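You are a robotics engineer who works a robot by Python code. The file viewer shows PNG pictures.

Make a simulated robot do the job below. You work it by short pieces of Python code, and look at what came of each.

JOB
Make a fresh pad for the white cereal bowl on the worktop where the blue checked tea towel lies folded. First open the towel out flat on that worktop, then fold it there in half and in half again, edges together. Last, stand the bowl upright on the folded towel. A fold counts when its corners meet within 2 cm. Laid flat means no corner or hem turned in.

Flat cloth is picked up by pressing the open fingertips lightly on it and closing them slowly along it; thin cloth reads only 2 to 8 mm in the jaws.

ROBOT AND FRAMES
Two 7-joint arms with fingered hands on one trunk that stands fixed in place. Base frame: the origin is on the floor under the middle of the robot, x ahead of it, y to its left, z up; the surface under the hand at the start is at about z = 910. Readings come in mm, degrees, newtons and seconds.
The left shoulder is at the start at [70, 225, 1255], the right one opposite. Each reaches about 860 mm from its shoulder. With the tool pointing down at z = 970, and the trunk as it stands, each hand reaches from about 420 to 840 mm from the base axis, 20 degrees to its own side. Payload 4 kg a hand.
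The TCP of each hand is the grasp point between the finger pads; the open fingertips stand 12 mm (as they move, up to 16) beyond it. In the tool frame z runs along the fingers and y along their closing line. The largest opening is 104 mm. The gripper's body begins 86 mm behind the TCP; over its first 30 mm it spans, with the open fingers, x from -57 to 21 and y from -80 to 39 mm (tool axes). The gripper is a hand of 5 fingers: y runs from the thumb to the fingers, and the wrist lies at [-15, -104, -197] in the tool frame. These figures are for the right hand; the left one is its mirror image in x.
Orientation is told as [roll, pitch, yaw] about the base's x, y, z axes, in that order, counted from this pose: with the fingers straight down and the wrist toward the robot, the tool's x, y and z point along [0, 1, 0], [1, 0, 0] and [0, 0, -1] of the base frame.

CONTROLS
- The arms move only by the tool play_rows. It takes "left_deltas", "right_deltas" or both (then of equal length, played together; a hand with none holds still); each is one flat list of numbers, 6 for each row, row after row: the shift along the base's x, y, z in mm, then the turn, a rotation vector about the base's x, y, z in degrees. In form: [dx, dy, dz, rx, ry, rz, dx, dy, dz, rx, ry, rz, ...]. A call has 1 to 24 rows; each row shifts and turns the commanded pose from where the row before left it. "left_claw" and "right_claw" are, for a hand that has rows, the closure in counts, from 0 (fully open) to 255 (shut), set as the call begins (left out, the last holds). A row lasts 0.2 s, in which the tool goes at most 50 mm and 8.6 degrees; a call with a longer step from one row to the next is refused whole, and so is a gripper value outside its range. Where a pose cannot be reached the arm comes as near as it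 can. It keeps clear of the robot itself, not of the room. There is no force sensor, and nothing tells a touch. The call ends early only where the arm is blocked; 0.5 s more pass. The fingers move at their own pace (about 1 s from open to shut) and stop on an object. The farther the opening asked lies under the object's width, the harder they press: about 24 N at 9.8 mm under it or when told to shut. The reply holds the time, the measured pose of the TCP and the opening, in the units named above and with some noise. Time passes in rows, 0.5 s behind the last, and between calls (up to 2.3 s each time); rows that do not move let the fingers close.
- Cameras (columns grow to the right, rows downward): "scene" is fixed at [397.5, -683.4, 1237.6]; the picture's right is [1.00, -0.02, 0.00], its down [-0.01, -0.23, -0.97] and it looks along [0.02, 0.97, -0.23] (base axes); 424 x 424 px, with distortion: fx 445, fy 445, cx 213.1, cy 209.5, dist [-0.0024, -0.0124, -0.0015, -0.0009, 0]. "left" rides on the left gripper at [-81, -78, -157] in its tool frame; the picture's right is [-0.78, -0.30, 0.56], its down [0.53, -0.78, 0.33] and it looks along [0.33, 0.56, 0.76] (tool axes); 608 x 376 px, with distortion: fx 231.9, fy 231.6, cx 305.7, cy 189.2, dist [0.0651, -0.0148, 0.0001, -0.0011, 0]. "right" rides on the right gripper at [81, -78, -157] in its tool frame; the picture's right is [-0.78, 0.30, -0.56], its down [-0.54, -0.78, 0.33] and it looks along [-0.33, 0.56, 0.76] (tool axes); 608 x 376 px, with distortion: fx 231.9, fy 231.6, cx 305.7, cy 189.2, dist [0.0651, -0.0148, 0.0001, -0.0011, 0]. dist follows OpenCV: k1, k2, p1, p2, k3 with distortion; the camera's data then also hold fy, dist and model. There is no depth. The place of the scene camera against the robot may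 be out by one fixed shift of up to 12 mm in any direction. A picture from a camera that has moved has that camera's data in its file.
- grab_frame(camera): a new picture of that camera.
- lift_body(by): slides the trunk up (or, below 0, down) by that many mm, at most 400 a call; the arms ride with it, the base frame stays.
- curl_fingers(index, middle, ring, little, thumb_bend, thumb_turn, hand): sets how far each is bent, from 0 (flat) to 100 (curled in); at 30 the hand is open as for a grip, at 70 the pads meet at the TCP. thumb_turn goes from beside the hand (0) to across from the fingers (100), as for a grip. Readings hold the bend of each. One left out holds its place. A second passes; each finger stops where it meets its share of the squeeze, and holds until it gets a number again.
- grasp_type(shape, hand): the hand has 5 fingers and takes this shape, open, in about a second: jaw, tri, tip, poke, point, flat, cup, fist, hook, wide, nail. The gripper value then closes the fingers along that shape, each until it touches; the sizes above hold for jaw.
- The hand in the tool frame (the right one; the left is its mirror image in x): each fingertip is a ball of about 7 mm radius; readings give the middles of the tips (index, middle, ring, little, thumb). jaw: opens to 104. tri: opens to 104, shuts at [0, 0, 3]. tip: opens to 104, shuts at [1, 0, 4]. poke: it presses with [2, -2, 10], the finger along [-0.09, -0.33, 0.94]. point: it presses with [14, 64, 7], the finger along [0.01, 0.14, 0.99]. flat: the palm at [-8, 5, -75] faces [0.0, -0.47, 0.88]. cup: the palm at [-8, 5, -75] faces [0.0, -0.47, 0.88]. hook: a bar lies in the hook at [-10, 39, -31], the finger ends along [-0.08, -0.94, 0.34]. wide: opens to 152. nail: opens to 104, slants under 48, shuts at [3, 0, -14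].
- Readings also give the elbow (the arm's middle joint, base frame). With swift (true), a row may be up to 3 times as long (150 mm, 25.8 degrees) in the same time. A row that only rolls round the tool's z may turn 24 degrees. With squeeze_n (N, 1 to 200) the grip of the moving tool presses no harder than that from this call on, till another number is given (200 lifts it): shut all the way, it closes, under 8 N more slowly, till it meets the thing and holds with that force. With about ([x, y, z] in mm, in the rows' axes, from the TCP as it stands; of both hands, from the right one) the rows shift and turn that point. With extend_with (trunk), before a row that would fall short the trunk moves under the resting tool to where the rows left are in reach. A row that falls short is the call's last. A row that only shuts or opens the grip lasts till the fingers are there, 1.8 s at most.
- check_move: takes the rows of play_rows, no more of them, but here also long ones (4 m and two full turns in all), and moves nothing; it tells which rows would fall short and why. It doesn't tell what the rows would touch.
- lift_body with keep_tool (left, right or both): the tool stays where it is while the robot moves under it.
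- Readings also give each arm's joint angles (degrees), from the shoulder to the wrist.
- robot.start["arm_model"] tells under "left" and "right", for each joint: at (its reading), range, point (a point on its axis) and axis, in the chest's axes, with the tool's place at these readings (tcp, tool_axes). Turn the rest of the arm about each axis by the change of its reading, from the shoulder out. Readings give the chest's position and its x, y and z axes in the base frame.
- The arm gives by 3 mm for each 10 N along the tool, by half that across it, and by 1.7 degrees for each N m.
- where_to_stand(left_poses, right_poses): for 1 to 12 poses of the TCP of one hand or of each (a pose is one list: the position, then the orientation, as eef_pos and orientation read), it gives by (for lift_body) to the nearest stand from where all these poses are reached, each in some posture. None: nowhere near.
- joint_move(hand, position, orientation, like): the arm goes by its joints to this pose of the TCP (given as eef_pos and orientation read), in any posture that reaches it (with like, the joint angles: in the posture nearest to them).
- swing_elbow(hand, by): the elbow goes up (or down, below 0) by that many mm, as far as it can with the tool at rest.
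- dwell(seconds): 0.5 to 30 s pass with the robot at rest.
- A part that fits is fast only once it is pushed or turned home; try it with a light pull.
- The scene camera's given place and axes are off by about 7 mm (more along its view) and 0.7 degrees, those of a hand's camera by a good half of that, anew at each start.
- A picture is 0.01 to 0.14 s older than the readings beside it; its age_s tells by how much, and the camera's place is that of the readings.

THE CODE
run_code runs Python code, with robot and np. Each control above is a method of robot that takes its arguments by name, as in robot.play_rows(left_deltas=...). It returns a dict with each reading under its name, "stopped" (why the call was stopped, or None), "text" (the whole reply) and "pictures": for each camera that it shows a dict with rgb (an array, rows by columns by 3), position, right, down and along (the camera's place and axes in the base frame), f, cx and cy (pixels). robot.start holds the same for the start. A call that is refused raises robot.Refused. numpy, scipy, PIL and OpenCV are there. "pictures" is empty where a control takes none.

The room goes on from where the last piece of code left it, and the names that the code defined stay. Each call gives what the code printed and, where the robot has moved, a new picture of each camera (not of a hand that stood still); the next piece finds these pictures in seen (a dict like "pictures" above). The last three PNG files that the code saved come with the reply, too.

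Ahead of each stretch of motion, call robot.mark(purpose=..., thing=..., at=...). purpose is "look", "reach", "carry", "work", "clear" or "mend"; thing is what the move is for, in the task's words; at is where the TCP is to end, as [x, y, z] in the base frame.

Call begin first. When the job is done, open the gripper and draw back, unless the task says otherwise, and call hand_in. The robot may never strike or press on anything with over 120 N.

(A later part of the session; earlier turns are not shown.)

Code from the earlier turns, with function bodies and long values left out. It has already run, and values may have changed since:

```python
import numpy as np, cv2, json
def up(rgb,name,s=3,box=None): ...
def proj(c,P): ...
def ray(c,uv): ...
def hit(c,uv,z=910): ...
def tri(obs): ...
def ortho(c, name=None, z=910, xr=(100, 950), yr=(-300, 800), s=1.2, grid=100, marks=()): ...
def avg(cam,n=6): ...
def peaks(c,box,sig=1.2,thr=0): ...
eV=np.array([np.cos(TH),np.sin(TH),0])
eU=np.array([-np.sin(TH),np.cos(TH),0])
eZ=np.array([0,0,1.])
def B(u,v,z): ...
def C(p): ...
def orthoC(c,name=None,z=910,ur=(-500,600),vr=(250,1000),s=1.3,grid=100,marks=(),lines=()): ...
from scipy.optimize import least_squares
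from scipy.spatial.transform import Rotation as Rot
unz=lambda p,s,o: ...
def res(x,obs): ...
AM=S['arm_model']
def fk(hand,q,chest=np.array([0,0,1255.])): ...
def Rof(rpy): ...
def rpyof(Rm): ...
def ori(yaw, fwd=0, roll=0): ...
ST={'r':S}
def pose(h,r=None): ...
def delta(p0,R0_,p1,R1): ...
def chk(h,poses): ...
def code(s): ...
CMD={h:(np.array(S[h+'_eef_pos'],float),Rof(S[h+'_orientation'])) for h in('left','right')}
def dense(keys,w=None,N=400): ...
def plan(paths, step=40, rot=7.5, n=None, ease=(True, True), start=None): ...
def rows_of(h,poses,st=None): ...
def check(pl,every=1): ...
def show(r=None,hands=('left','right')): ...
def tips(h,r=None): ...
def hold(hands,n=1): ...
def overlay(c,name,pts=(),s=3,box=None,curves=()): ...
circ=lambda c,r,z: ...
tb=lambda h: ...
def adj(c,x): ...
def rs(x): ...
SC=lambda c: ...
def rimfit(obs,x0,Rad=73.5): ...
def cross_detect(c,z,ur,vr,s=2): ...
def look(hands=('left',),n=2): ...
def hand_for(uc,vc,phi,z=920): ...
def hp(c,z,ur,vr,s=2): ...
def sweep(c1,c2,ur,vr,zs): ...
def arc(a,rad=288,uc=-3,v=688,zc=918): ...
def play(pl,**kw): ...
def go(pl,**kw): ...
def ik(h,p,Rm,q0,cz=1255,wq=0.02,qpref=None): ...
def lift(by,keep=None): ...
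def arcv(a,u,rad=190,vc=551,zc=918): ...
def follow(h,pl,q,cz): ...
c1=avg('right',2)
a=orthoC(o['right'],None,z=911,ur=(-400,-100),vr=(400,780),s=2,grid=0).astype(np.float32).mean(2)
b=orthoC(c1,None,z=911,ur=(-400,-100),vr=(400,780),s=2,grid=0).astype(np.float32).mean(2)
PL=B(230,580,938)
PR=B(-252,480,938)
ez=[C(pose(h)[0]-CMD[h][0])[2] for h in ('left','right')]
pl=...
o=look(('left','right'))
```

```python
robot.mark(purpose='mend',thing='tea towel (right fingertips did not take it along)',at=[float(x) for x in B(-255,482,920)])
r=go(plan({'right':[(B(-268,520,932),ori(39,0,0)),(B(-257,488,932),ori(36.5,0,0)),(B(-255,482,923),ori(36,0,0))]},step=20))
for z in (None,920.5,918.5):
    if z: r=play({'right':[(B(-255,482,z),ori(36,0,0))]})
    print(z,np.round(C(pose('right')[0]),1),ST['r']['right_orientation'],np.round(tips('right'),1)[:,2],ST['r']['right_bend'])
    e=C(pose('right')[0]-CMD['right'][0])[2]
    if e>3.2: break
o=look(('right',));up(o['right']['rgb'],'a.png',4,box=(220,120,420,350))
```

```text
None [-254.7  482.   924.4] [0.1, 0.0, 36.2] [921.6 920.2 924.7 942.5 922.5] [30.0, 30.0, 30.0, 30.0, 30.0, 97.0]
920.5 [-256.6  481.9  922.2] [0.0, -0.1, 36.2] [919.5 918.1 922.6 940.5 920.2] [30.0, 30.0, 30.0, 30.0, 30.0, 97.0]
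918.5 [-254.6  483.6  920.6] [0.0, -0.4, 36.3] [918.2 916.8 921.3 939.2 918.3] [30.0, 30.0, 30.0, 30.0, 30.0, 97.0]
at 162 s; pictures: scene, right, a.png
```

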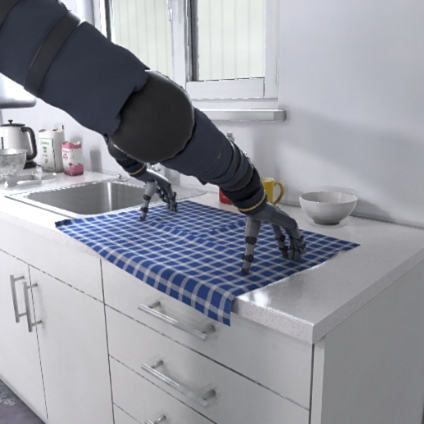

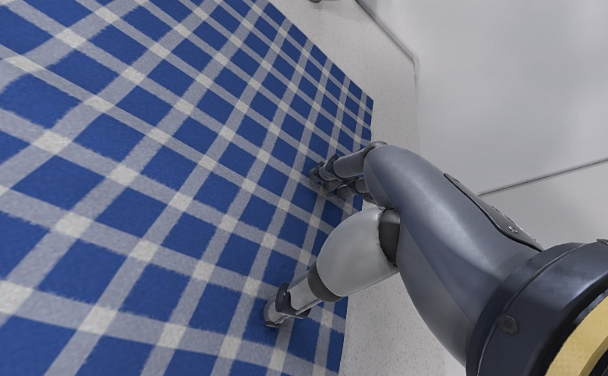

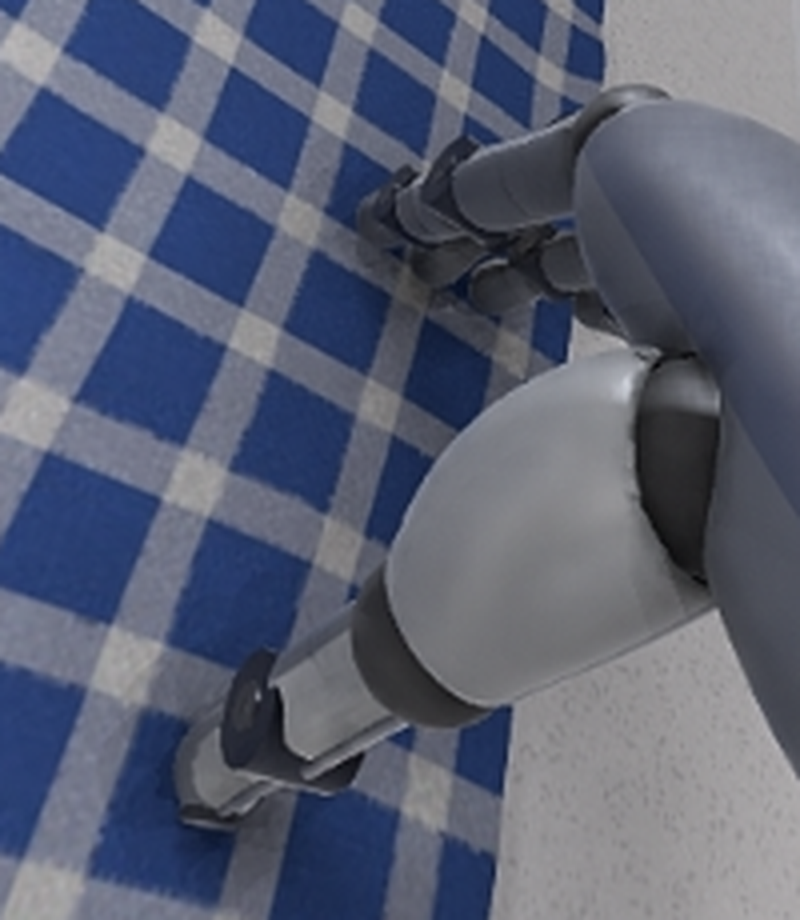

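```python
r=play({'right':[(B(-255,482,916.3),ori(36,0,0))]})
print(np.round(C(pose('right')[0]),1),ST['r']['right_orientation'],np.round(tips('right'),1)[:,2],ST['r']['right_bend'])
e=C(pose('right')[0]-CMD['right'][0])[2]
if e>2.8:
    robot.mark(purpose='work',thing='tea towel (slide it fully onto the worktop)',at=[float(x) for x in B(-276,541,920)])
    r=go(plan({'right':[(B(-276,541,916.3),ori(40.5,0,0))]},step=10));show()
o=look(('left','right'))
orthoC(o['right'],'a.png',z=909,ur=(-480,20),vr=(380,900),s=1.6,grid=50)
orthoC(o['left'],'b.png',z=911,ur=(-80,420),vr=(380,900),s=1.6,grid=50)
up(o['scene']['rgb'],'c.png',3,box=(30,100,390,330))
```

```text
[-254.1  483.8  920.5] [-0.1, -0.6, 35.9] [918.3 916.7 921.5 939.4 918. ] [30.0, 30.0, 30.0, 30.0, 30.0, 97.0]
t 166.8 stopped None chest [-0.1, -0.1, 1407.9]
left uvz [214.6 599.  921.8] rpy [-0.1, -0.2, 45.3] err(uvz) [ 1.6 -0.   0.5] open 97.0 bend [31.0, 30.0, 30.0, 30.0, 34.0, 97.0] 
   q [19.3, 92.8, -87.1, 104.7, -8.6, -37.8, 138.4] elbow uvz [ 341.  444. 1404.]
right uvz [-276.3  540.5  921. ] rpy [-0.2, -0.6, 40.6] err(uvz) [-0.3 -0.5  4.7] open 103.8 bend [30.0, 30.0, 30.0, 30.0, 29.0, 97.0] 
   q [57.8, -15.1, -93.6, 35.8, -131.3, 33.4, -152.3] elbow uvz [-321.  153. 1240.]
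at 168 s; pictures: scene, right, a.png, b.png, c.png
```

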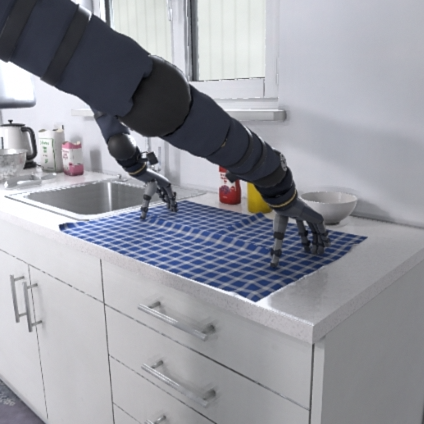

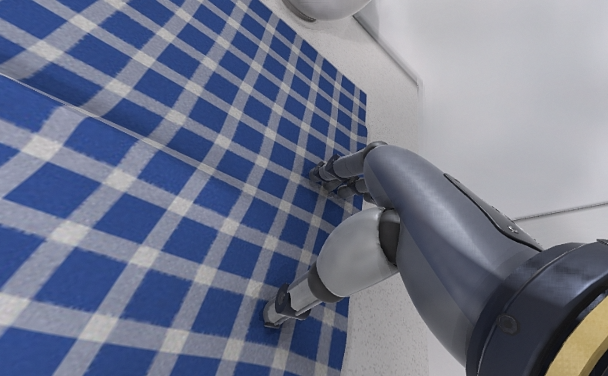

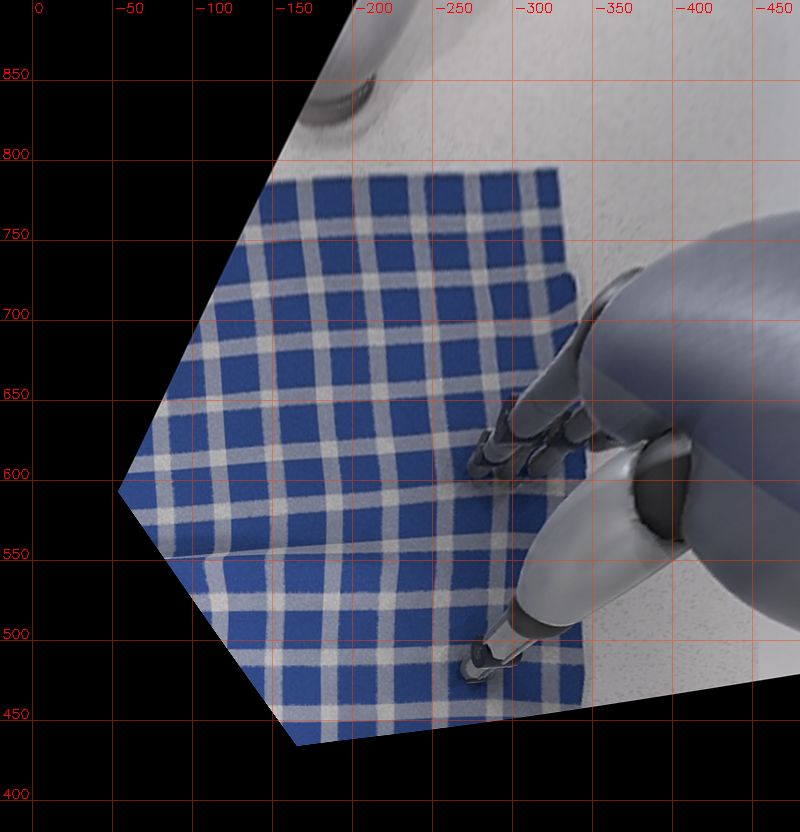

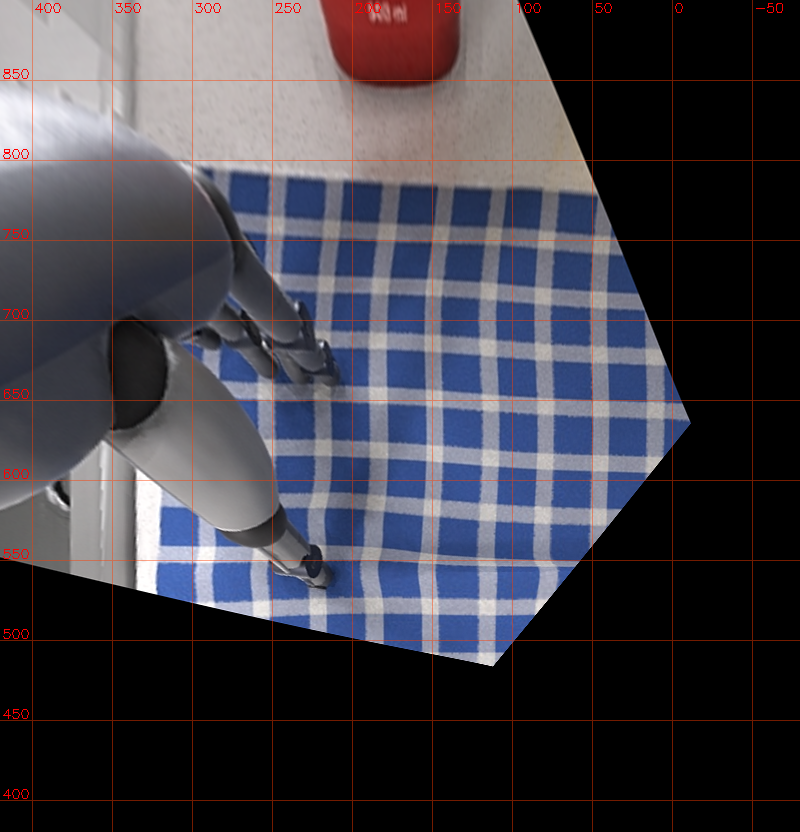

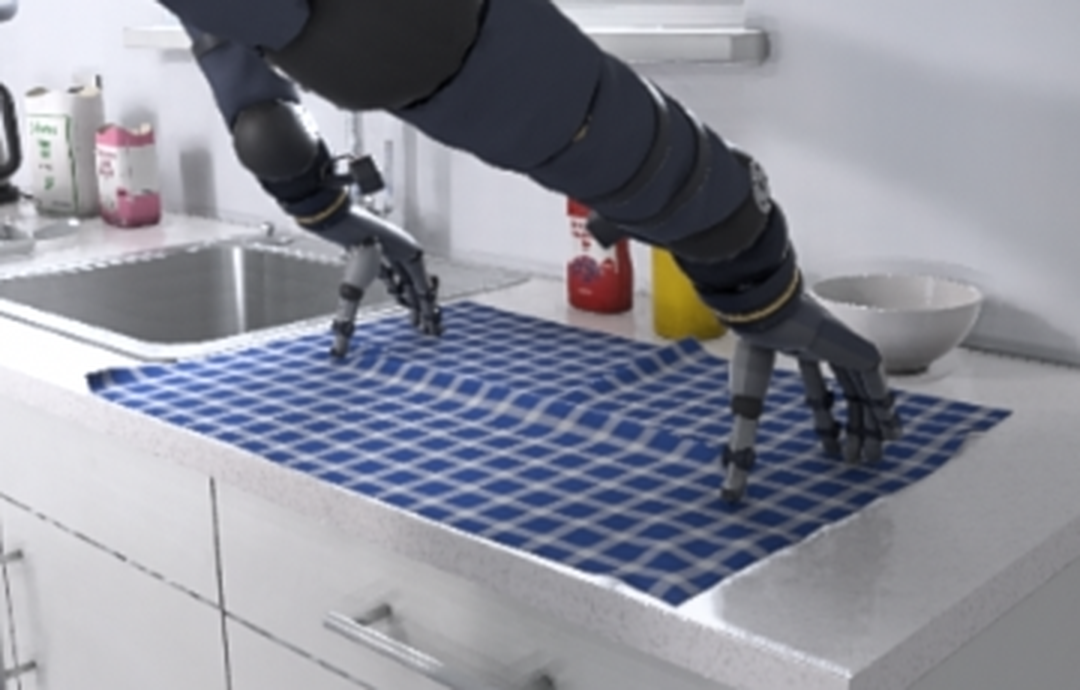

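```python
def about_thumb(h,dyaw,du=0,dv=0,dz=0):
    p,Rm=CMD[h];t=np.array(ST['r'][h+'_fingertips'])[4];pt=p+Rm@t
    R2=Rot.from_euler('z',dyaw,degrees=True).as_matrix()@Rm
    return (pt-R2@t+du*eU+dv*eV+dz*eZ,R2)
kl=about_thumb('left',4.5,du=1,dz=-1);kr=about_thumb('right',-5,du=-2)
robot.mark(purpose='work',thing='tea towel (draw it flat)',at=[float(x) for x in kl[0]])
r=play(plan({'left':[kl],'right':[kr]},n=4));show()
o=look(('left','right'))
orthoC(o['right'],'a.png',z=909,ur=(-480,20),vr=(380,900),s=1.6,grid=50)
orthoC(o['left'],'b.png',z=911,ur=(-80,420),vr=(380,900),s=1.6,grid=50)
up(o['scene']['rgb'],'c.png',3,box=(30,100,390,330))
```

```text
t 168.9 stopped None chest [-0.3, 0.5, 1407.7]
left uvz [219.3 597.4 920.9] rpy [0.3, -0.1, 49.8] err(uvz) [ 0.7 -1.4  0.6] open 96.6 bend [31.0, 30.0, 30.0, 30.0, 34.0, 97.0] 
   q [19.3, 92.5, -86.8, 105.1, -4.5, -40.3, 138.5] elbow uvz [ 343.  445. 1402.]
right uvz [-283.   540.4  922. ] rpy [0.0, -0.5, 35.7] err(uvz) [ 0.1 -0.   5.7] open 103.8 bend [30.0, 30.0, 30.0, 30.0, 29.0, 97.0] 
   q [57.8, -15.0, -94.1, 36.4, -136.0, 35.1, -143.8] elbow uvz [-321.  153. 1240.]
at 170 s; pictures: scene, right, left, a.png, b.png, c.png
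```

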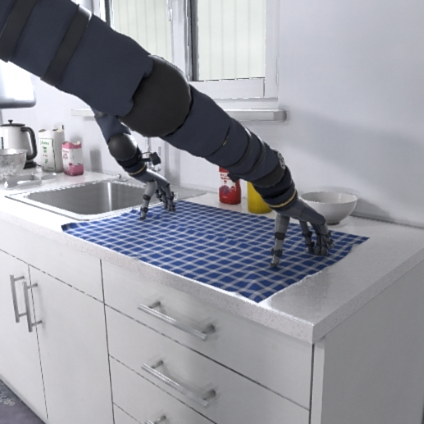

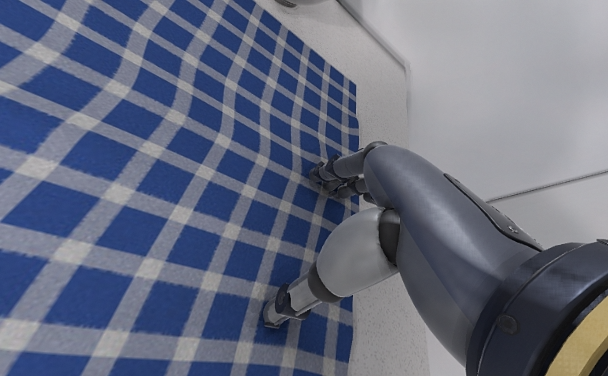

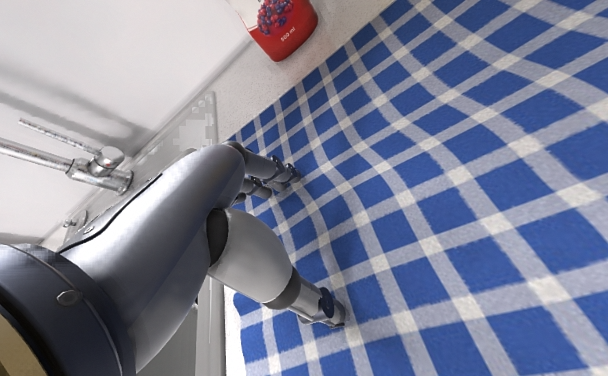

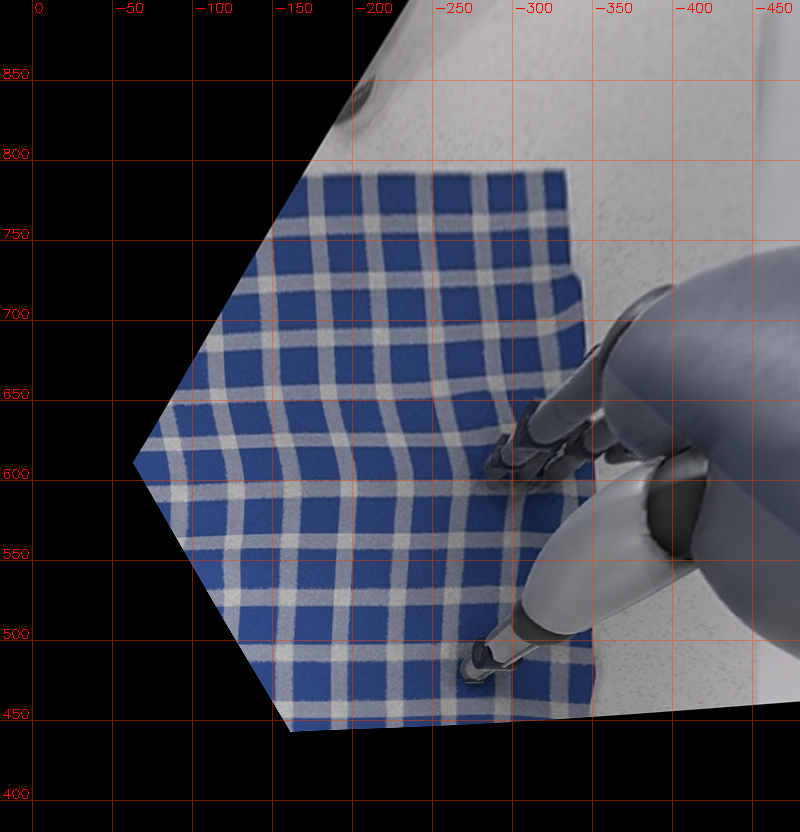

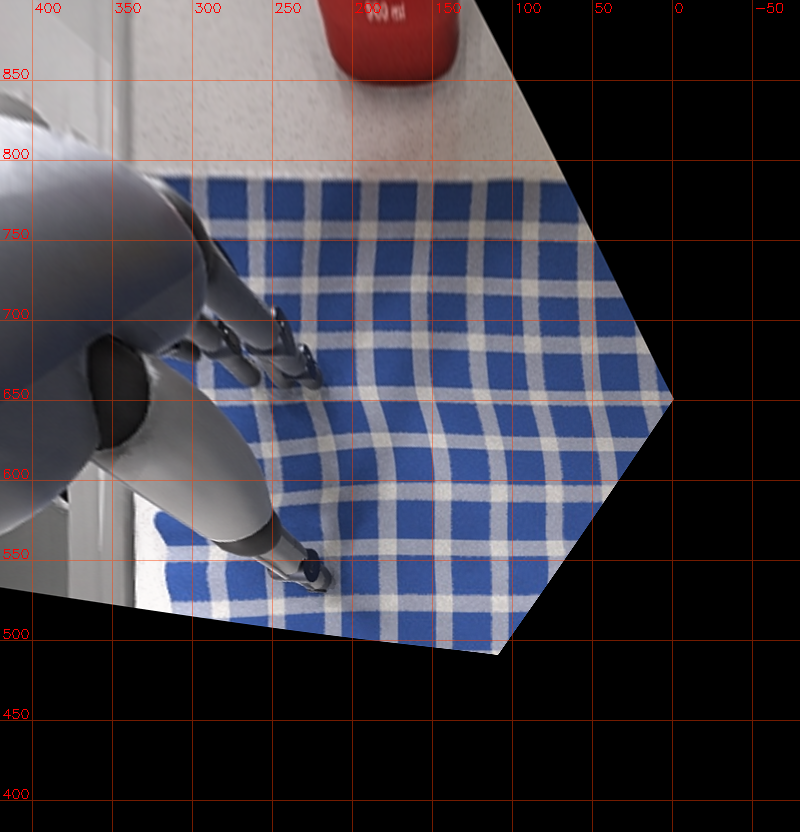

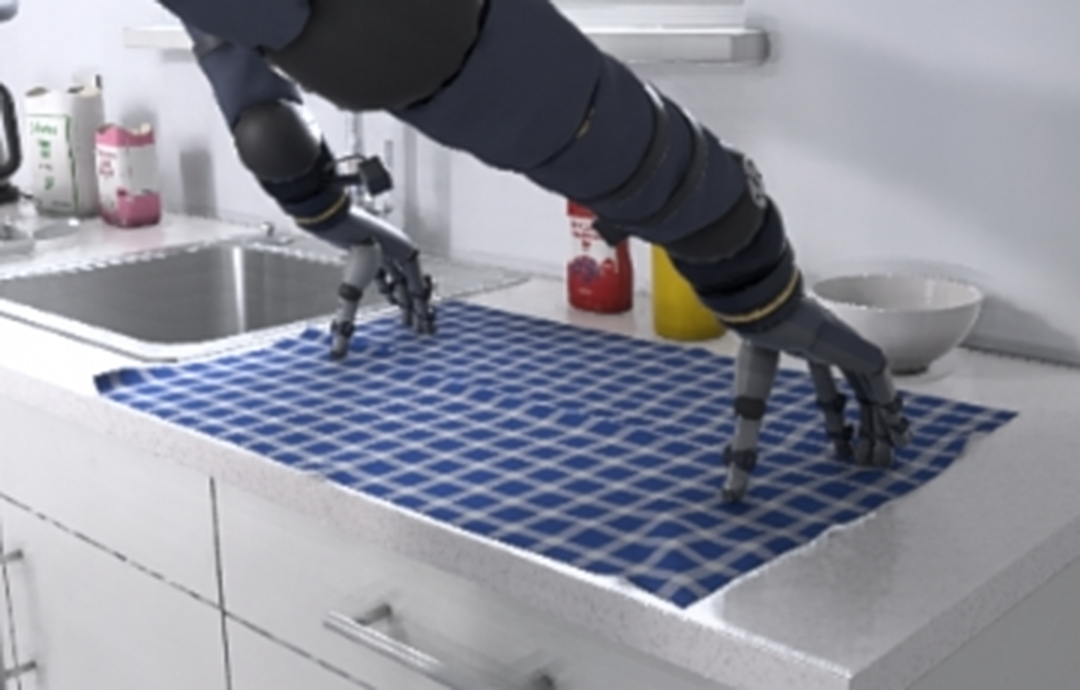

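```python
def followq(h,keys,q,cz,start=None,step=40):
    pl=plan({h:keys},start=start,step=step,ease=(False,False))[h]
    F=follow(h,pl,q,cz);Q=np.array([f[0] for f in F])
    return Q,max(f[1] for f in F),min(f[2] for f in F)
ql=np.array(ST['r']['left_joint angles']);qr=np.array(ST['r']['right_joint angles'])
for cz in (1408,1440):
  for yaw,fw,ro in [(45,0,0),(45,0,10),(45,25,0),(45,25,10),(45,25,20),(25,25,0),(25,25,10),(25,25,20),(10,25,10),(10,25,20),(25,40,10),(45,40,10),(25,15,10)]:
    Q,e,m=followq('left',[(B(240,540,975),ori(45,0,0)),(B(290,335,925),ori(yaw,fw,ro))],ql,cz)
    print(cz,(yaw,fw,ro),'err',round(e,1),'m',round(m,1),np.round(Q[-1]),'elbow',np.round(C(fk('left',Q[-1],np.array([0,0,cz]))[2][3])) if np.ndim(fk('left',Q[-1],np.array([0,0,cz]))[2])==2 else '')
for yaw,fw,ro in [(45,0,0),(45,25,0),(45,25,-10),(45,40,0),(35,25,0)]:
    Q,e,m=followq('right',[(B(-290,500,975),ori(40,0,0)),(B(-325,330,925),ori(yaw,fw,ro))],qr,1408)
    print('R',(yaw,fw,ro),'err',round(e,1),'m',round(m,1),np.round(Q[-1]))
```

```text
1408 (45, 0, 0) err 0.0 m 2.1 [   4.   84. -118.  122.  -45.  -81.  170.] elbow [ 344.  434. 1353.]
1408 (45, 0, 10) err 0.0 m 14.8 [   3.   82. -114.  125.  -34.  -85.  157.] elbow [ 342.  435. 1345.]
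1408 (45, 25, 0) err 0.0 m 0.0 [  -7.   65. -114.  109.  -46. -115.  171.] elbow [ 336.  396. 1256.]
1408 (45, 25, 10) err 0.0 m 0.0 [ -12.   65. -105.  112.  -44. -115.  158.] elbow [ 342.  389. 1258.]
1408 (45, 25, 20) err 0.0 m 0.0 [ -20.   65.  -92.  113.  -44. -115.  144.] elbow [ 353.  374. 1258.]
1408 (25, 25, 0) err 0.0 m 5.0 [  -7.   68. -119.  102.  -63. -110.  166.] elbow [ 340.  400. 1270.]
1408 (25, 25, 10) err 0.0 m 2.9 [  -7.   67. -118.  105.  -59. -112.  154.] elbow [ 338.  399. 1264.]
1408 (25, 25, 20) err 0.0 m 0.0 [  -7.   65. -116.  107.  -55. -115.  143.] elbow [ 336.  395. 1256.]
1408 (10, 25, 10) err 0.0 m 7.3 [  -7.   69. -121.   99.  -72. -108.  151.] elbow [ 342.  403. 1276.]
1408 (10, 25, 20) err 0.0 m 4.1 [  -7.   67. -120.  101.  -68. -111.  140.] elbow [ 339.  399. 1266.]
1408 (25, 40, 10) err 0.0 m 0.0 [ -31.   60.  -88.   92.  -74. -115.  152.] elbow [ 370.  337. 1251.]
1408 (45, 40, 10) err 0.0 m 0.0 [ -40.   56.  -70.  100.  -65. -115.  149.] elbow [ 382.  305. 1248.]
1408 (25, 15, 10) err 0.0 m 13.8 [  -3.   73. -119.  113.  -57. -101.  153.] elbow [ 341.  417. 1298.]
1440 (45, 0, 0) err 0.0 m 1.7 [  -1.   79. -112.  116.  -43.  -80.  170.] elbow [ 342.  428. 1359.]
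1440 (45, 0, 10) err 0.0 m 14.5 [   0.   78. -109.  120.  -32.  -84.  158.] elbow [ 339.  429. 1351.]
1440 (45, 25, 0) err 0.0 m 0.4 [ -10.   62. -109.  103.  -45. -111.  172.] elbow [ 334.  383. 1271.]
1440 (45, 25, 10) err 0.0 m 1.7 [  -8.   61. -108.  105.  -40. -113.  161.] elbow [ 330.  384. 1267.]
1440 (45, 25, 20) err 0.0 m 0.0 [ -10.   60. -103.  107.  -37. -115.  149.] elbow [ 330.  379. 1262.]
1440 (25, 25, 0) err 0.0 m 4.6 [ -11.   64. -113.   96.  -62. -106.  167.] elbow [ 341.  386. 1284.]
1440 (25, 25, 10) err 0.0 m 6.4 [ -10.   63. -113.   99.  -58. -109.  156.] elbow [ 338.  385. 1279.]
1440 (25, 25, 20) err 0.0 m 3.4 [  -9.   62. -112.  100.  -54. -112.  145.] elbow [ 333.  382. 1270.]
1440 (10, 25, 10) err 0.0 m 10.5 [ -10.   65. -115.   93.  -70. -105.  153.] elbow [ 342.  389. 1289.]
1440 (10, 25, 20) err 0.0 m 7.3 [ -10.   63. -115.   95.  -66. -108.  142.] elbow [ 339.  385. 1280.]
1440 (25, 40, 10) err 0.0 m 0.0 [ -25.   55.  -95.   84.  -69. -115.  155.] elbow [ 355.  331. 1256.]
1440 (45, 40, 10) err 0.0 m 0.0 [ -32.   52.  -77.   92.  -60. -115.  153.] elbow [ 365.  306. 1254.]
1440 (25, 15, 10) err 0.0 m 14.6 [  -7.   70. -113.  107.  -55.  -98.  154.] elbow [ 340.  406. 1309.]
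R (45, 0, 0) err 0.0 m 11.1 [  55.   27.  -98.   96. -153.   42. -133.]
R (45, 25, 0) err 0.1 m 0.0 [  11.   26.  -51.   97. -164.   22. -170.]
R (45, 25, -10) err 25.7 m 0.0 [  15.   28.  -55.   97. -164.   23. -172.]
R (45, 40, 0) err 4.3 m 0.0 [   7.   27.  -51.   90. -164.   -3. -172.]
R (35, 25, 0) err 22.4 m 0.0 [   5.   21.  -42.   97. -164.   25. -172.]
at 170 s; pictures: none, as the robot has not moved
```

```python
PL=B(268,420,985);PR=B(-320,400,985)
robot.mark(purpose='clear',thing='tea towel',at=[float(x) for x in PL])
pl=plan({'left':[(B(221,594,945),ori(49,0,1)),(B(240,520,985),ori(46,0,6)),(PL,ori(42,0,10))],
         'right':[(B(-284,534,945),ori(36,0,0)),(B(-298,480,985),ori(40,0,0)),(PR,ori(45,0,0))]},step=35)
r=go(pl)
show()
o=look(('left','right'))
orthoC(o['right'],'a.png',z=909,ur=(-480,20),vr=(280,850),s=1.6,grid=50)
orthoC(o['left'],'b.png',z=911,ur=(-80,420),vr=(280,850),s=1.6,grid=50)
up(o['scene']['rgb'],'c.png',3,box=(30,100,390,330))
```

```text
t 171.9 stopped None chest [-0.0, -0.1, 1407.8]
left uvz [269.3 423.3 983.4] rpy [9.7, 0.2, 41.9] err(uvz) [ 1.3  3.3 -1.6] open 96.7 bend [31.0, 30.0, 30.0, 30.0, 34.0, 97.0] 
   q [10.1, 101.8, -104.8, 133.3, -28.8, -67.0, 146.6] elbow uvz [ 350.  430. 1452.]
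right uvz [-321.9  398.9  985.7] rpy [0.1, -0.2, 44.8] err(uvz) [-1.9 -1.1  0.7] open 103.4 bend [30.0, 30.0, 30.0, 30.0, 30.0, 97.0] 
   q [62.9, 19.4, -94.8, 90.6, -141.1, 46.9, -137.2] elbow uvz [-472.   24. 1262.]
at 173 s; pictures: scene, right, left, a.png, b.png, c.png
```

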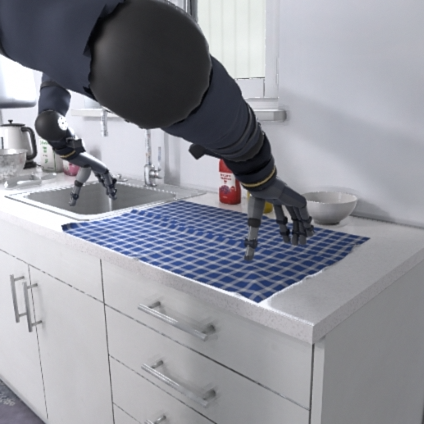

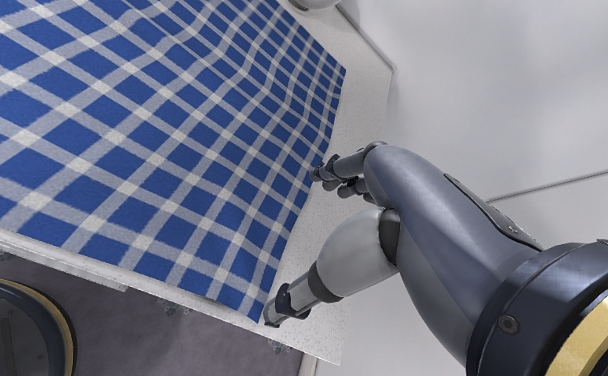

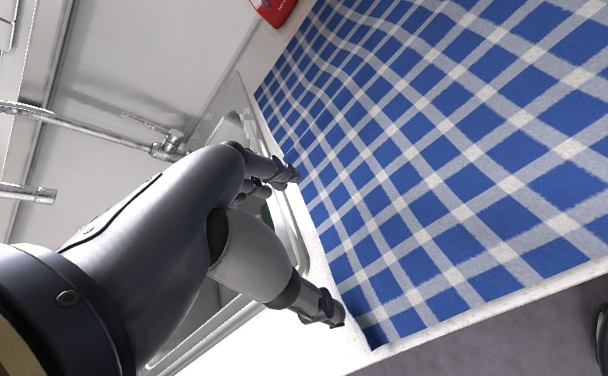

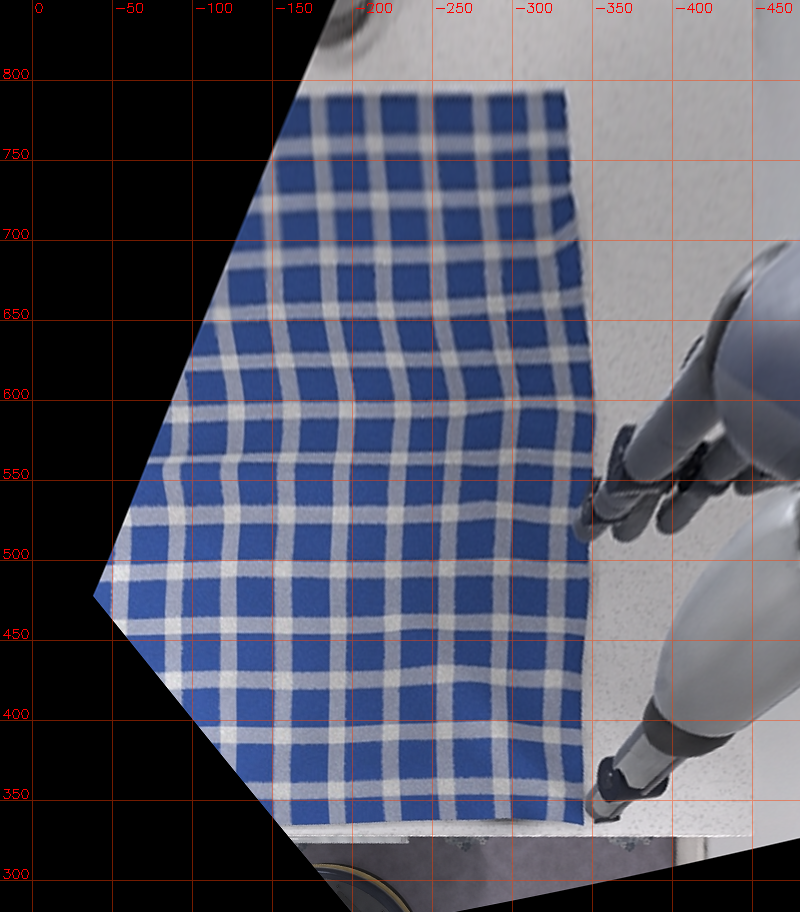

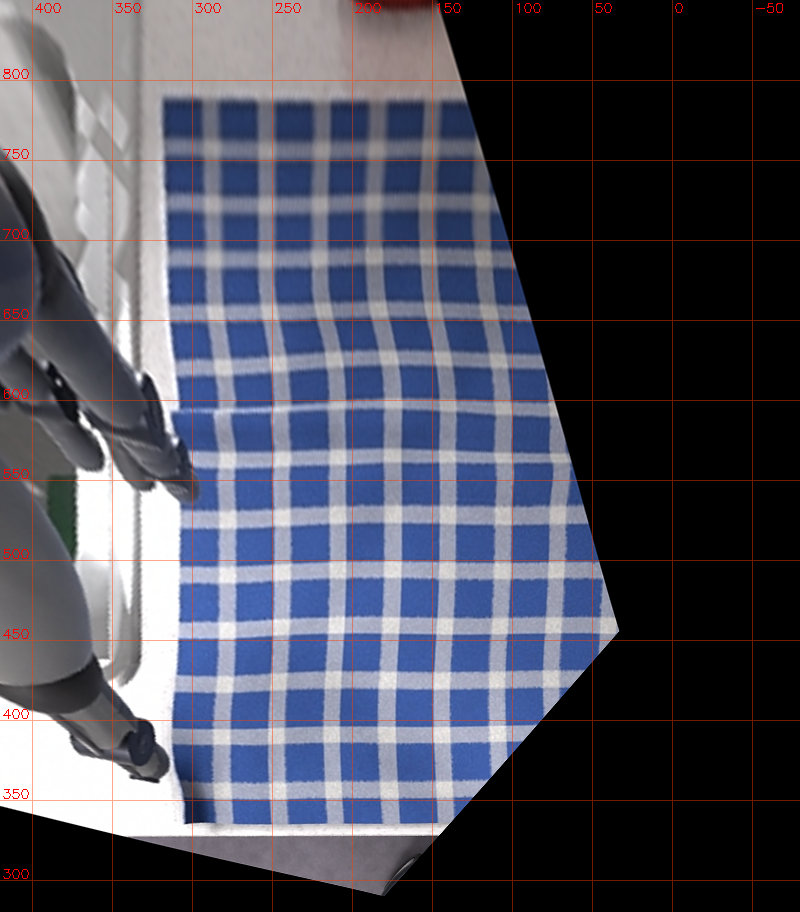

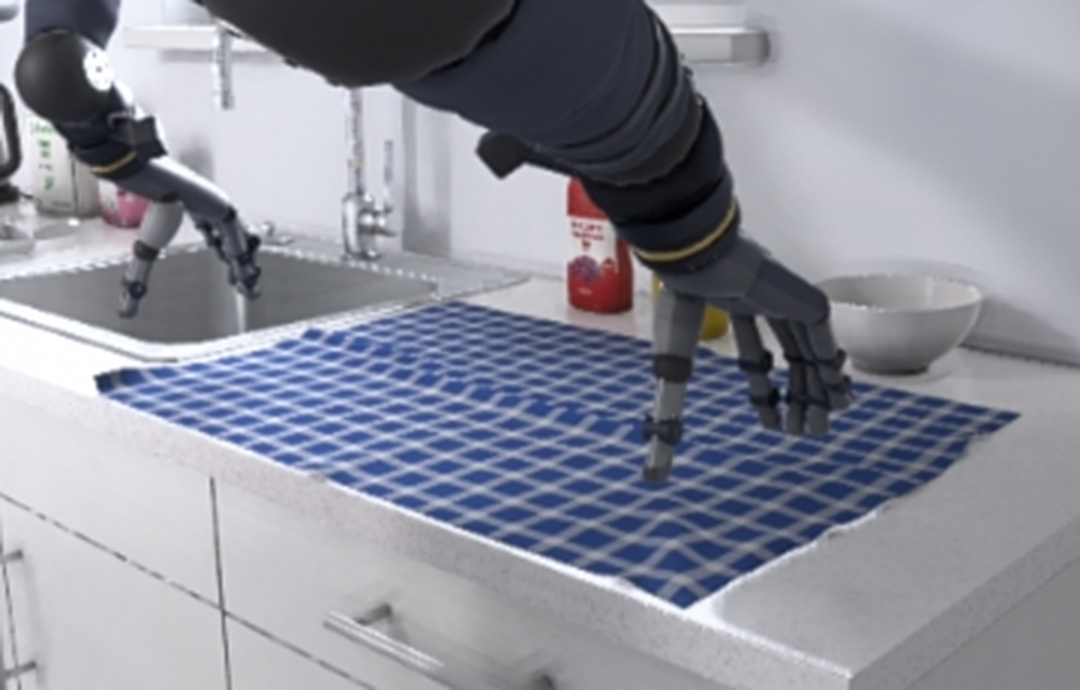

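```python
def tcp_for(h,i,P,Rm): return np.array(P)-Rm@np.array(ST['r'][h+'_fingertips'])[i]
Rm=ori(43,4,10)
ks=[(tcp_for('left',4,B(*P),Rm),Rm) for P in [(278,350,940),(287,348,928),(297,347,923.5),(305,347,920)]]
robot.mark(purpose='work',thing='tea towel (smooth the corner flat)',at=[float(x) for x in ks[-1][0]])
r=go(plan({'left':ks},step=14));show(hands=('left',));print(np.round(tips('left'),1))
o1=look(('left',));up(o1['left']['rgb'],'a.png',5,box=(270,240,450,376))
up_=(tcp_for('left',4,B(300,347,950),ori(45,1,10)),ori(45,1,10))
robot.mark(purpose='clear',thing='tea towel',at=[float(x) for x in up_[0]])
r=play(plan({'left':[up_]},step=20))
o=look(('left',));up(o['left']['rgb'],'b.png',5,box=(270,240,450,376))
up(o['scene']['rgb'],'c.png',8,box=(40,180,170,260))
```

```text
t 174.9 stopped None chest [0.1, 0.1, 1407.8]
left uvz [303.3 405.5 924.6] rpy [10.1, -3.7, 42.3] err(uvz) [ 0.6 -0.1 -0.8] open 96.7 bend [31.0, 30.0, 30.0, 30.0, 34.0, 97.0] 
   q [5.8, 88.7, -109.8, 120.4, -34.9, -75.6, 156.8] elbow uvz [ 346.  438. 1379.]
[[294.9 462.6 924.1]
 [312.1 465.  926.6]
 [328.  465.8 934. ]
 [339.7 461.8 954.4]
 [305.6 346.9 919.4]]
at 177 s; pictures: scene, left, a.png, b.png, c.png
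```

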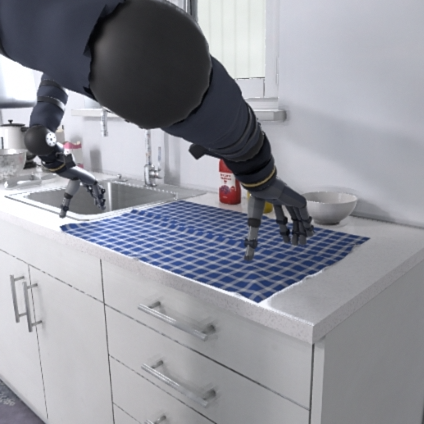

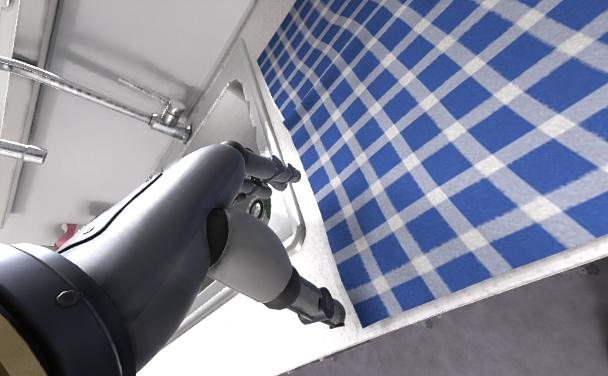

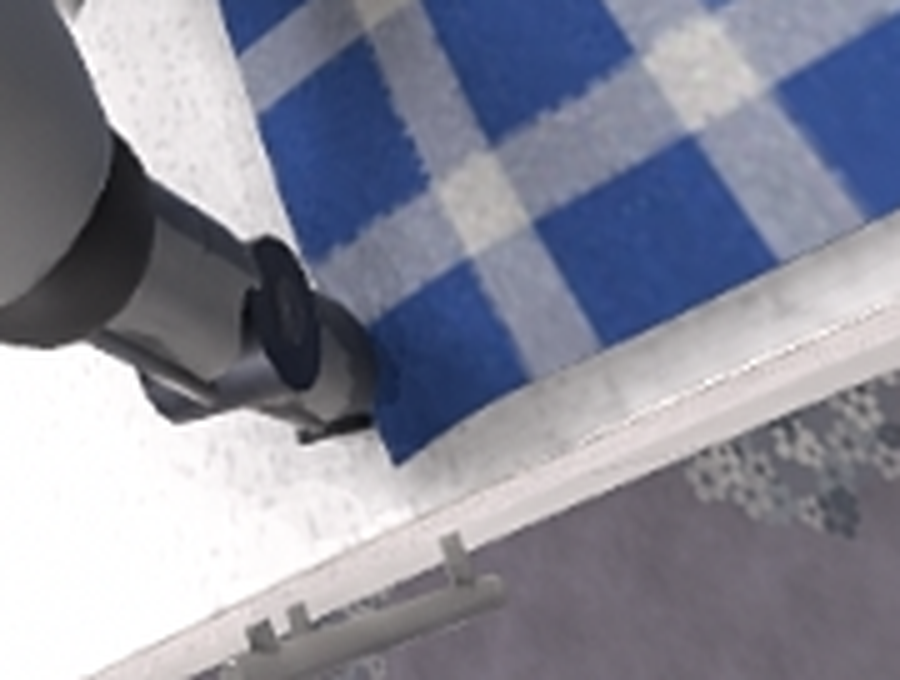

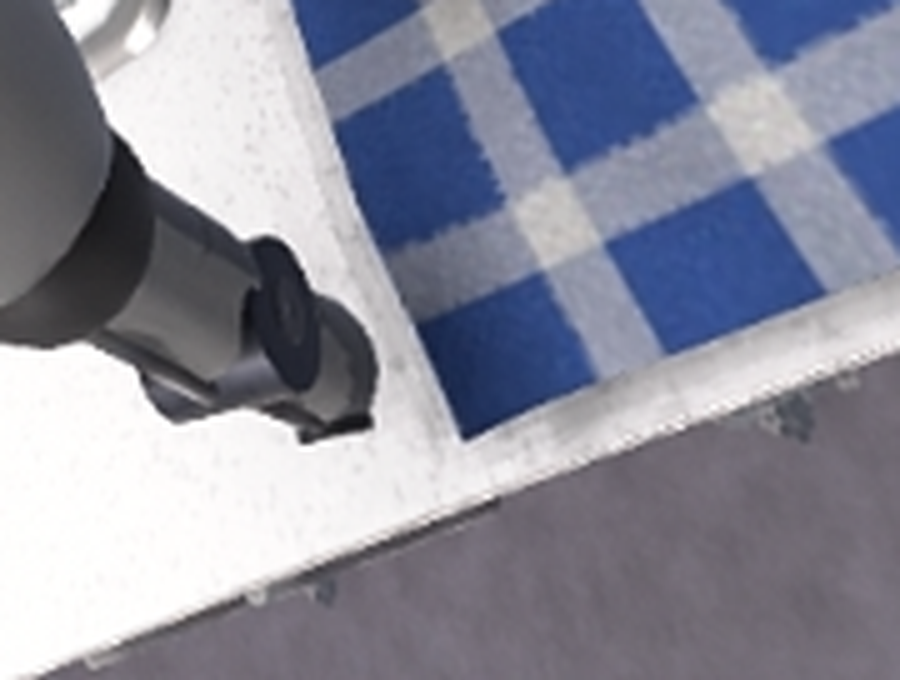

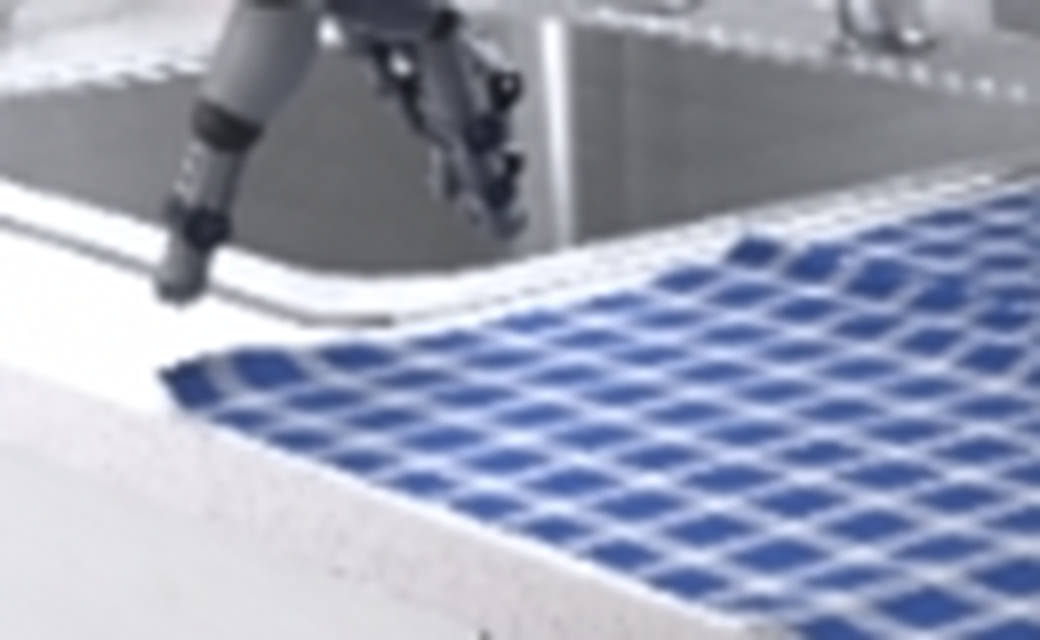

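```python
ql=np.array(ST['r']['left_joint angles']);qr=np.array(ST['r']['right_joint angles'])
def ikm(h,p,Rm,q0,cz):
    # best joint margin near q0
    rg=np.array(AM[h]['range']);q0=np.clip(np.array(q0,float),rg[:,0]+.01,rg[:,1]-.01)
    def f(q):
        t,Rt,_=fk(h,q,np.array([0,0,cz]));m=np.minimum(q-rg[:,0],rg[:,1]-q)
        return np.r_[t-p,np.degrees(Rot.from_matrix(Rt@Rm.T).as_rotvec())*4,(q-q0)*.01,.08*np.maximum(0,25-m)]
    o=least_squares(f,q0,bounds=(rg[:,0],rg[:,1]),max_nfev=40);return o.x,np.linalg.norm(o.fun[:6]),np.min(np.minimum(o.x-rg[:,0],rg[:,1]-o.x))
import time;t0=time.time()
for cz in (1408,1443):
  for v,z in ((275,1090),(345,1100),(345,1160),(400,1160)):
    res=[]
    for yaw in (0,20,45):
      for fw in (0,20):
        for ro in (-20,0,15):
            q,e,m=ikm('left',B(292,v,z),ori(yaw,fw,ro),ql,cz)
            if e<2: res.append((round(m),(yaw,fw,ro),np.round(q).astype(int).tolist()))
    res.sort(key=lambda x:-x[0]);print(cz,v,z,len(res));[print('    ',x) for x in res[:4]]
print(time.time()-t0)
```

```text
1408 275 1090 8
     (11, (0, 0, 0), [-20, 106, -121, 133, -96, -83, 151])
     (6, (20, 0, 0), [-20, 102, -123, 138, -84, -91, 158])
     (5, (0, 0, 15), [-20, 99, -123, 139, -86, -96, 130])
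     (5, (0, 20, 0), [-24, 90, -122, 120, -102, -110, 148])
1408 345 1100 8
     (12, (0, 20, 15), [-11, 101, -126, 126, -95, -103, 141])
     (11, (0, 20, 0), [-11, 104, -124, 121, -101, -98, 161])
     (10, (20, 20, 0), [-11, 100, -126, 130, -86, -105, 162])
     (7, (0, 0, 0), [-31, 117, -103, 132, -93, -79, 165])
1408 345 1160 6
     (12, (0, 20, 15), [-10, 111, -132, 132, -103, -103, 144])
     (9, (0, 20, 0), [-14, 113, -126, 126, -107, -101, 163])
     (7, (20, 20, 0), [-11, 110, -132, 135, -95, -106, 165])
     (3, (0, 0, 0), [-43, 125, -105, 135, -99, -90, 169])
1408 400 1160 4
     (14, (0, 20, 15), [-7, 121, -123, 130, -99, -92, 155])
     (3, (0, 0, 15), [-35, 132, -102, 141, -85, -83, 160])
     (3, (20, 20, 15), [-3, 121, -126, 141, -83, -92, 154])
     (0, (0, 20, 0), [-29, 117, -108, 124, -100, -101, 172])
1443 275 1090 9
     (14, (0, 0, 0), [-14, 102, -122, 130, -91, -80, 150])
     (10, (20, 0, 0), [-15, 97, -122, 134, -79, -89, 157])
     (9, (0, 0, 15), [-16, 94, -122, 135, -80, -94, 129])
     (9, (0, 20, 0), [-41, 86, -100, 116, -99, -106, 149])
1443 345 1100 10
     (13, (0, 20, 15), [-10, 95, -124, 123, -91, -102, 140])
     (12, (0, 20, 0), [-9, 99, -123, 117, -97, -96, 160])
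     (10, (0, 0, 0), [-17, 113, -109, 129, -91, -70, 162])
     (10, (20, 20, 0), [-10, 94, -124, 126, -82, -105, 162])
1443 345 1160 8
     (11, (0, 20, 15), [-11, 105, -128, 129, -98, -104, 142])
     (10, (0, 20, 0), [-12, 108, -125, 123, -104, -99, 162])
     (9, (20, 20, 0), [-11, 104, -128, 132, -90, -106, 163])
     (6, (0, 0, 0), [-41, 120, -100, 134, -94, -86, 166])
1443 400 1160 6
     (16, (0, 20, 15), [-5, 115, -122, 128, -95, -91, 151])
     (6, (20, 20, 15), [-1, 114, -125, 138, -79, -93, 151])
     (5, (0, 0, 15), [-20, 127, -105, 139, -82, -72, 154])
     (1, (0, 20, 0), [-18, 114, -112, 121, -99, -94, 171])
20.751100778579712
at 177 s; pictures: none, as the robot has not moved
```

```python
uL,uR=290,-324
RLp,RRp=ori(40,0,5),ori(45,0,-3)
pin={'left':[(B(uL,369,932),RLp),(B(uL,369,921),RLp)],'right':[(B(uR,369,932),RRp),(B(uR,369,919),RRp)]}
def foldkeys(vf=577):
    L=[(B(uL-1,360,960),ori(32,2,5)),(B(uL-2,320,1040),ori(14,6,5)),(B(uL-2,280,1088),ori(2,8,4))]
    Rr=[(B(uR+1,360,959),ori(45,2,-3)),(B(uR+2,320,1038),ori(45,6,-3)),(B(uR+2,280,1086),ori(45,8,-3))]
    L2=[(B(uL-2,345,1098),ori(2,13,7)),(B(uL-2,420,1060),ori(15,10,8)),(B(uL-1,485,995),ori(35,3,6)),(B(uL,vf-62,945),ori(50,0,4))]
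    R2=[(B(uR+2,345,1096),ori(45,8,-3)),(B(uR+2,420,1058),ori(44,5,-3)),(B(uR+1,485,993),ori(43,2,-3)),(B(uR,vf-62,943),ori(42,0,-3))]
    return {'left':L,'right':Rr},{'left':L2,'right':R2}
K1,K2=foldkeys()
allk={h:pin[h]+K1[h]+K2[h] for h in pin}
pl=plan(allk,step=45);print(len(pl['left']));print(check(pl)[:600])
for h,q in (('left',ql),('right',qr)):
    Q,e,m=followq(h,allk[h],q,1408);print(h,round(e,1),round(m,1));print(np.round(Q[::2]).astype(int))
```

```text
18
every row is in reach
left fingertips at the last pose, as now bent (base frame): [[200.0, 610.0, 942.0], [188.0, 622.0, 942.0], [175.0, 633.0, 947.0], [164.0, 640.0, 967.0], [121.0, 525.0, 944.0]]
right fingertips at the last pose, as now bent (base frame): [[632.0, 178.0, 941.0], [644.0, 166.0, 941.0], [655.0, 153.0, 946.0], [663.0, 142.0, 966.0], [548.0, 94.0, 942.0]]
left 0.0 11.1
[[   3   90 -111  125  -40  -75  159]
 [   0   93 -115  127  -55  -79  157]
 [  -7   98 -121  131  -75  -86  152]
 [ -13   99 -129  131  -95  -95  146]
 [ -11  110 -120  130  -92  -89  154]
 [  -6  112 -108  130  -73  -74  159]
 [  -2  110  -98  126  -52  -60  161]
 [   1  104  -91  120  -31  -51  158]]
right 0.0 9.8
[[  59   21  -96   92 -148   46 -135]
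 [  57   24  -96   96 -154   47 -133]
 [  60   33  -93  112 -154   53 -130]
 [  63   42  -91  127 -153   57 -128]
 [  67   31  -89  115 -147   57 -131]
 [  67   20  -91   97 -144   53 -135]
 [  65    8  -92   77 -140   47 -140]
 [  61   -4  -93   50 -134   38 -151]]
at 179 s; pictures: scene
```

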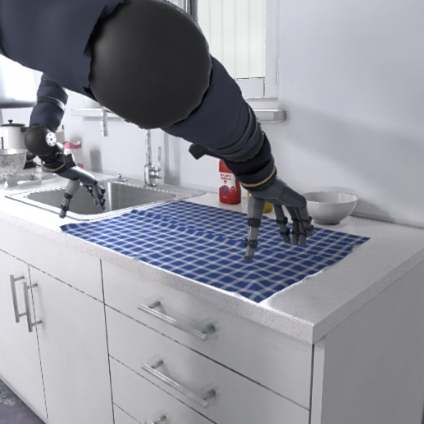

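```python
robot.mark(purpose='reach',thing='tea towel (the two near corners)',at=[float(x) for x in B(uL,369,922)])
pl=plan({'left':[(B(uL+2,378,945),RLp),(B(uL,369,926),RLp)],'right':[(B(uR,376,948),RRp),(B(uR,369,923),RRp)]},step=20)
r=play(pl,left_claw=165,right_claw=165)
show();print(np.round(tips('left'),1));print(np.round(tips('right'),1))
o=look(('left','right'))
up(o['left']['rgb'],'a.png',4,box=(220,140,460,340));up(o['right']['rgb'],'b.png',4,box=(150,140,390,340))
```

```text
t 181.1 stopped None chest [0.1, 0.2, 1407.8]
left uvz [291.5 370.  924.5] rpy [5.0, 0.0, 40.3] err(uvz) [ 1.5  1.  -1.5] open 35.4 bend [57.0, 56.0, 57.0, 57.0, 57.0, 100.0] 
   q [3.1, 88.1, -111.4, 122.0, -41.5, -74.3, 160.6] elbow uvz [ 347.  437. 1376.]
right uvz [-322.9  367.4  925.8] rpy [-3.1, 0.3, 45.2] err(uvz) [ 1.1 -1.6  2.8] open 35.1 bend [59.0, 56.0, 56.0, 56.0, 58.0, 100.0] 
   q [56.3, 20.8, -97.6, 89.2, -152.3, 44.1, -133.9] elbow uvz [-464.    7. 1230.]
[[283.9 393.7 920.1]
 [301.2 396.5 921.6]
 [317.5 396.6 927.4]
 [329.1 400.  940.1]
 [293.7 346.  921.1]]
[[-317.2  388.8  921.3]
 [-334.2  393.8  923.9]
 [-350.   393.4  927. ]
 [-364.1  395.7  939.8]
 [-322.9  346.4  923.9]]
at 181 s; pictures: scene, right, left, a.png, b.png
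```

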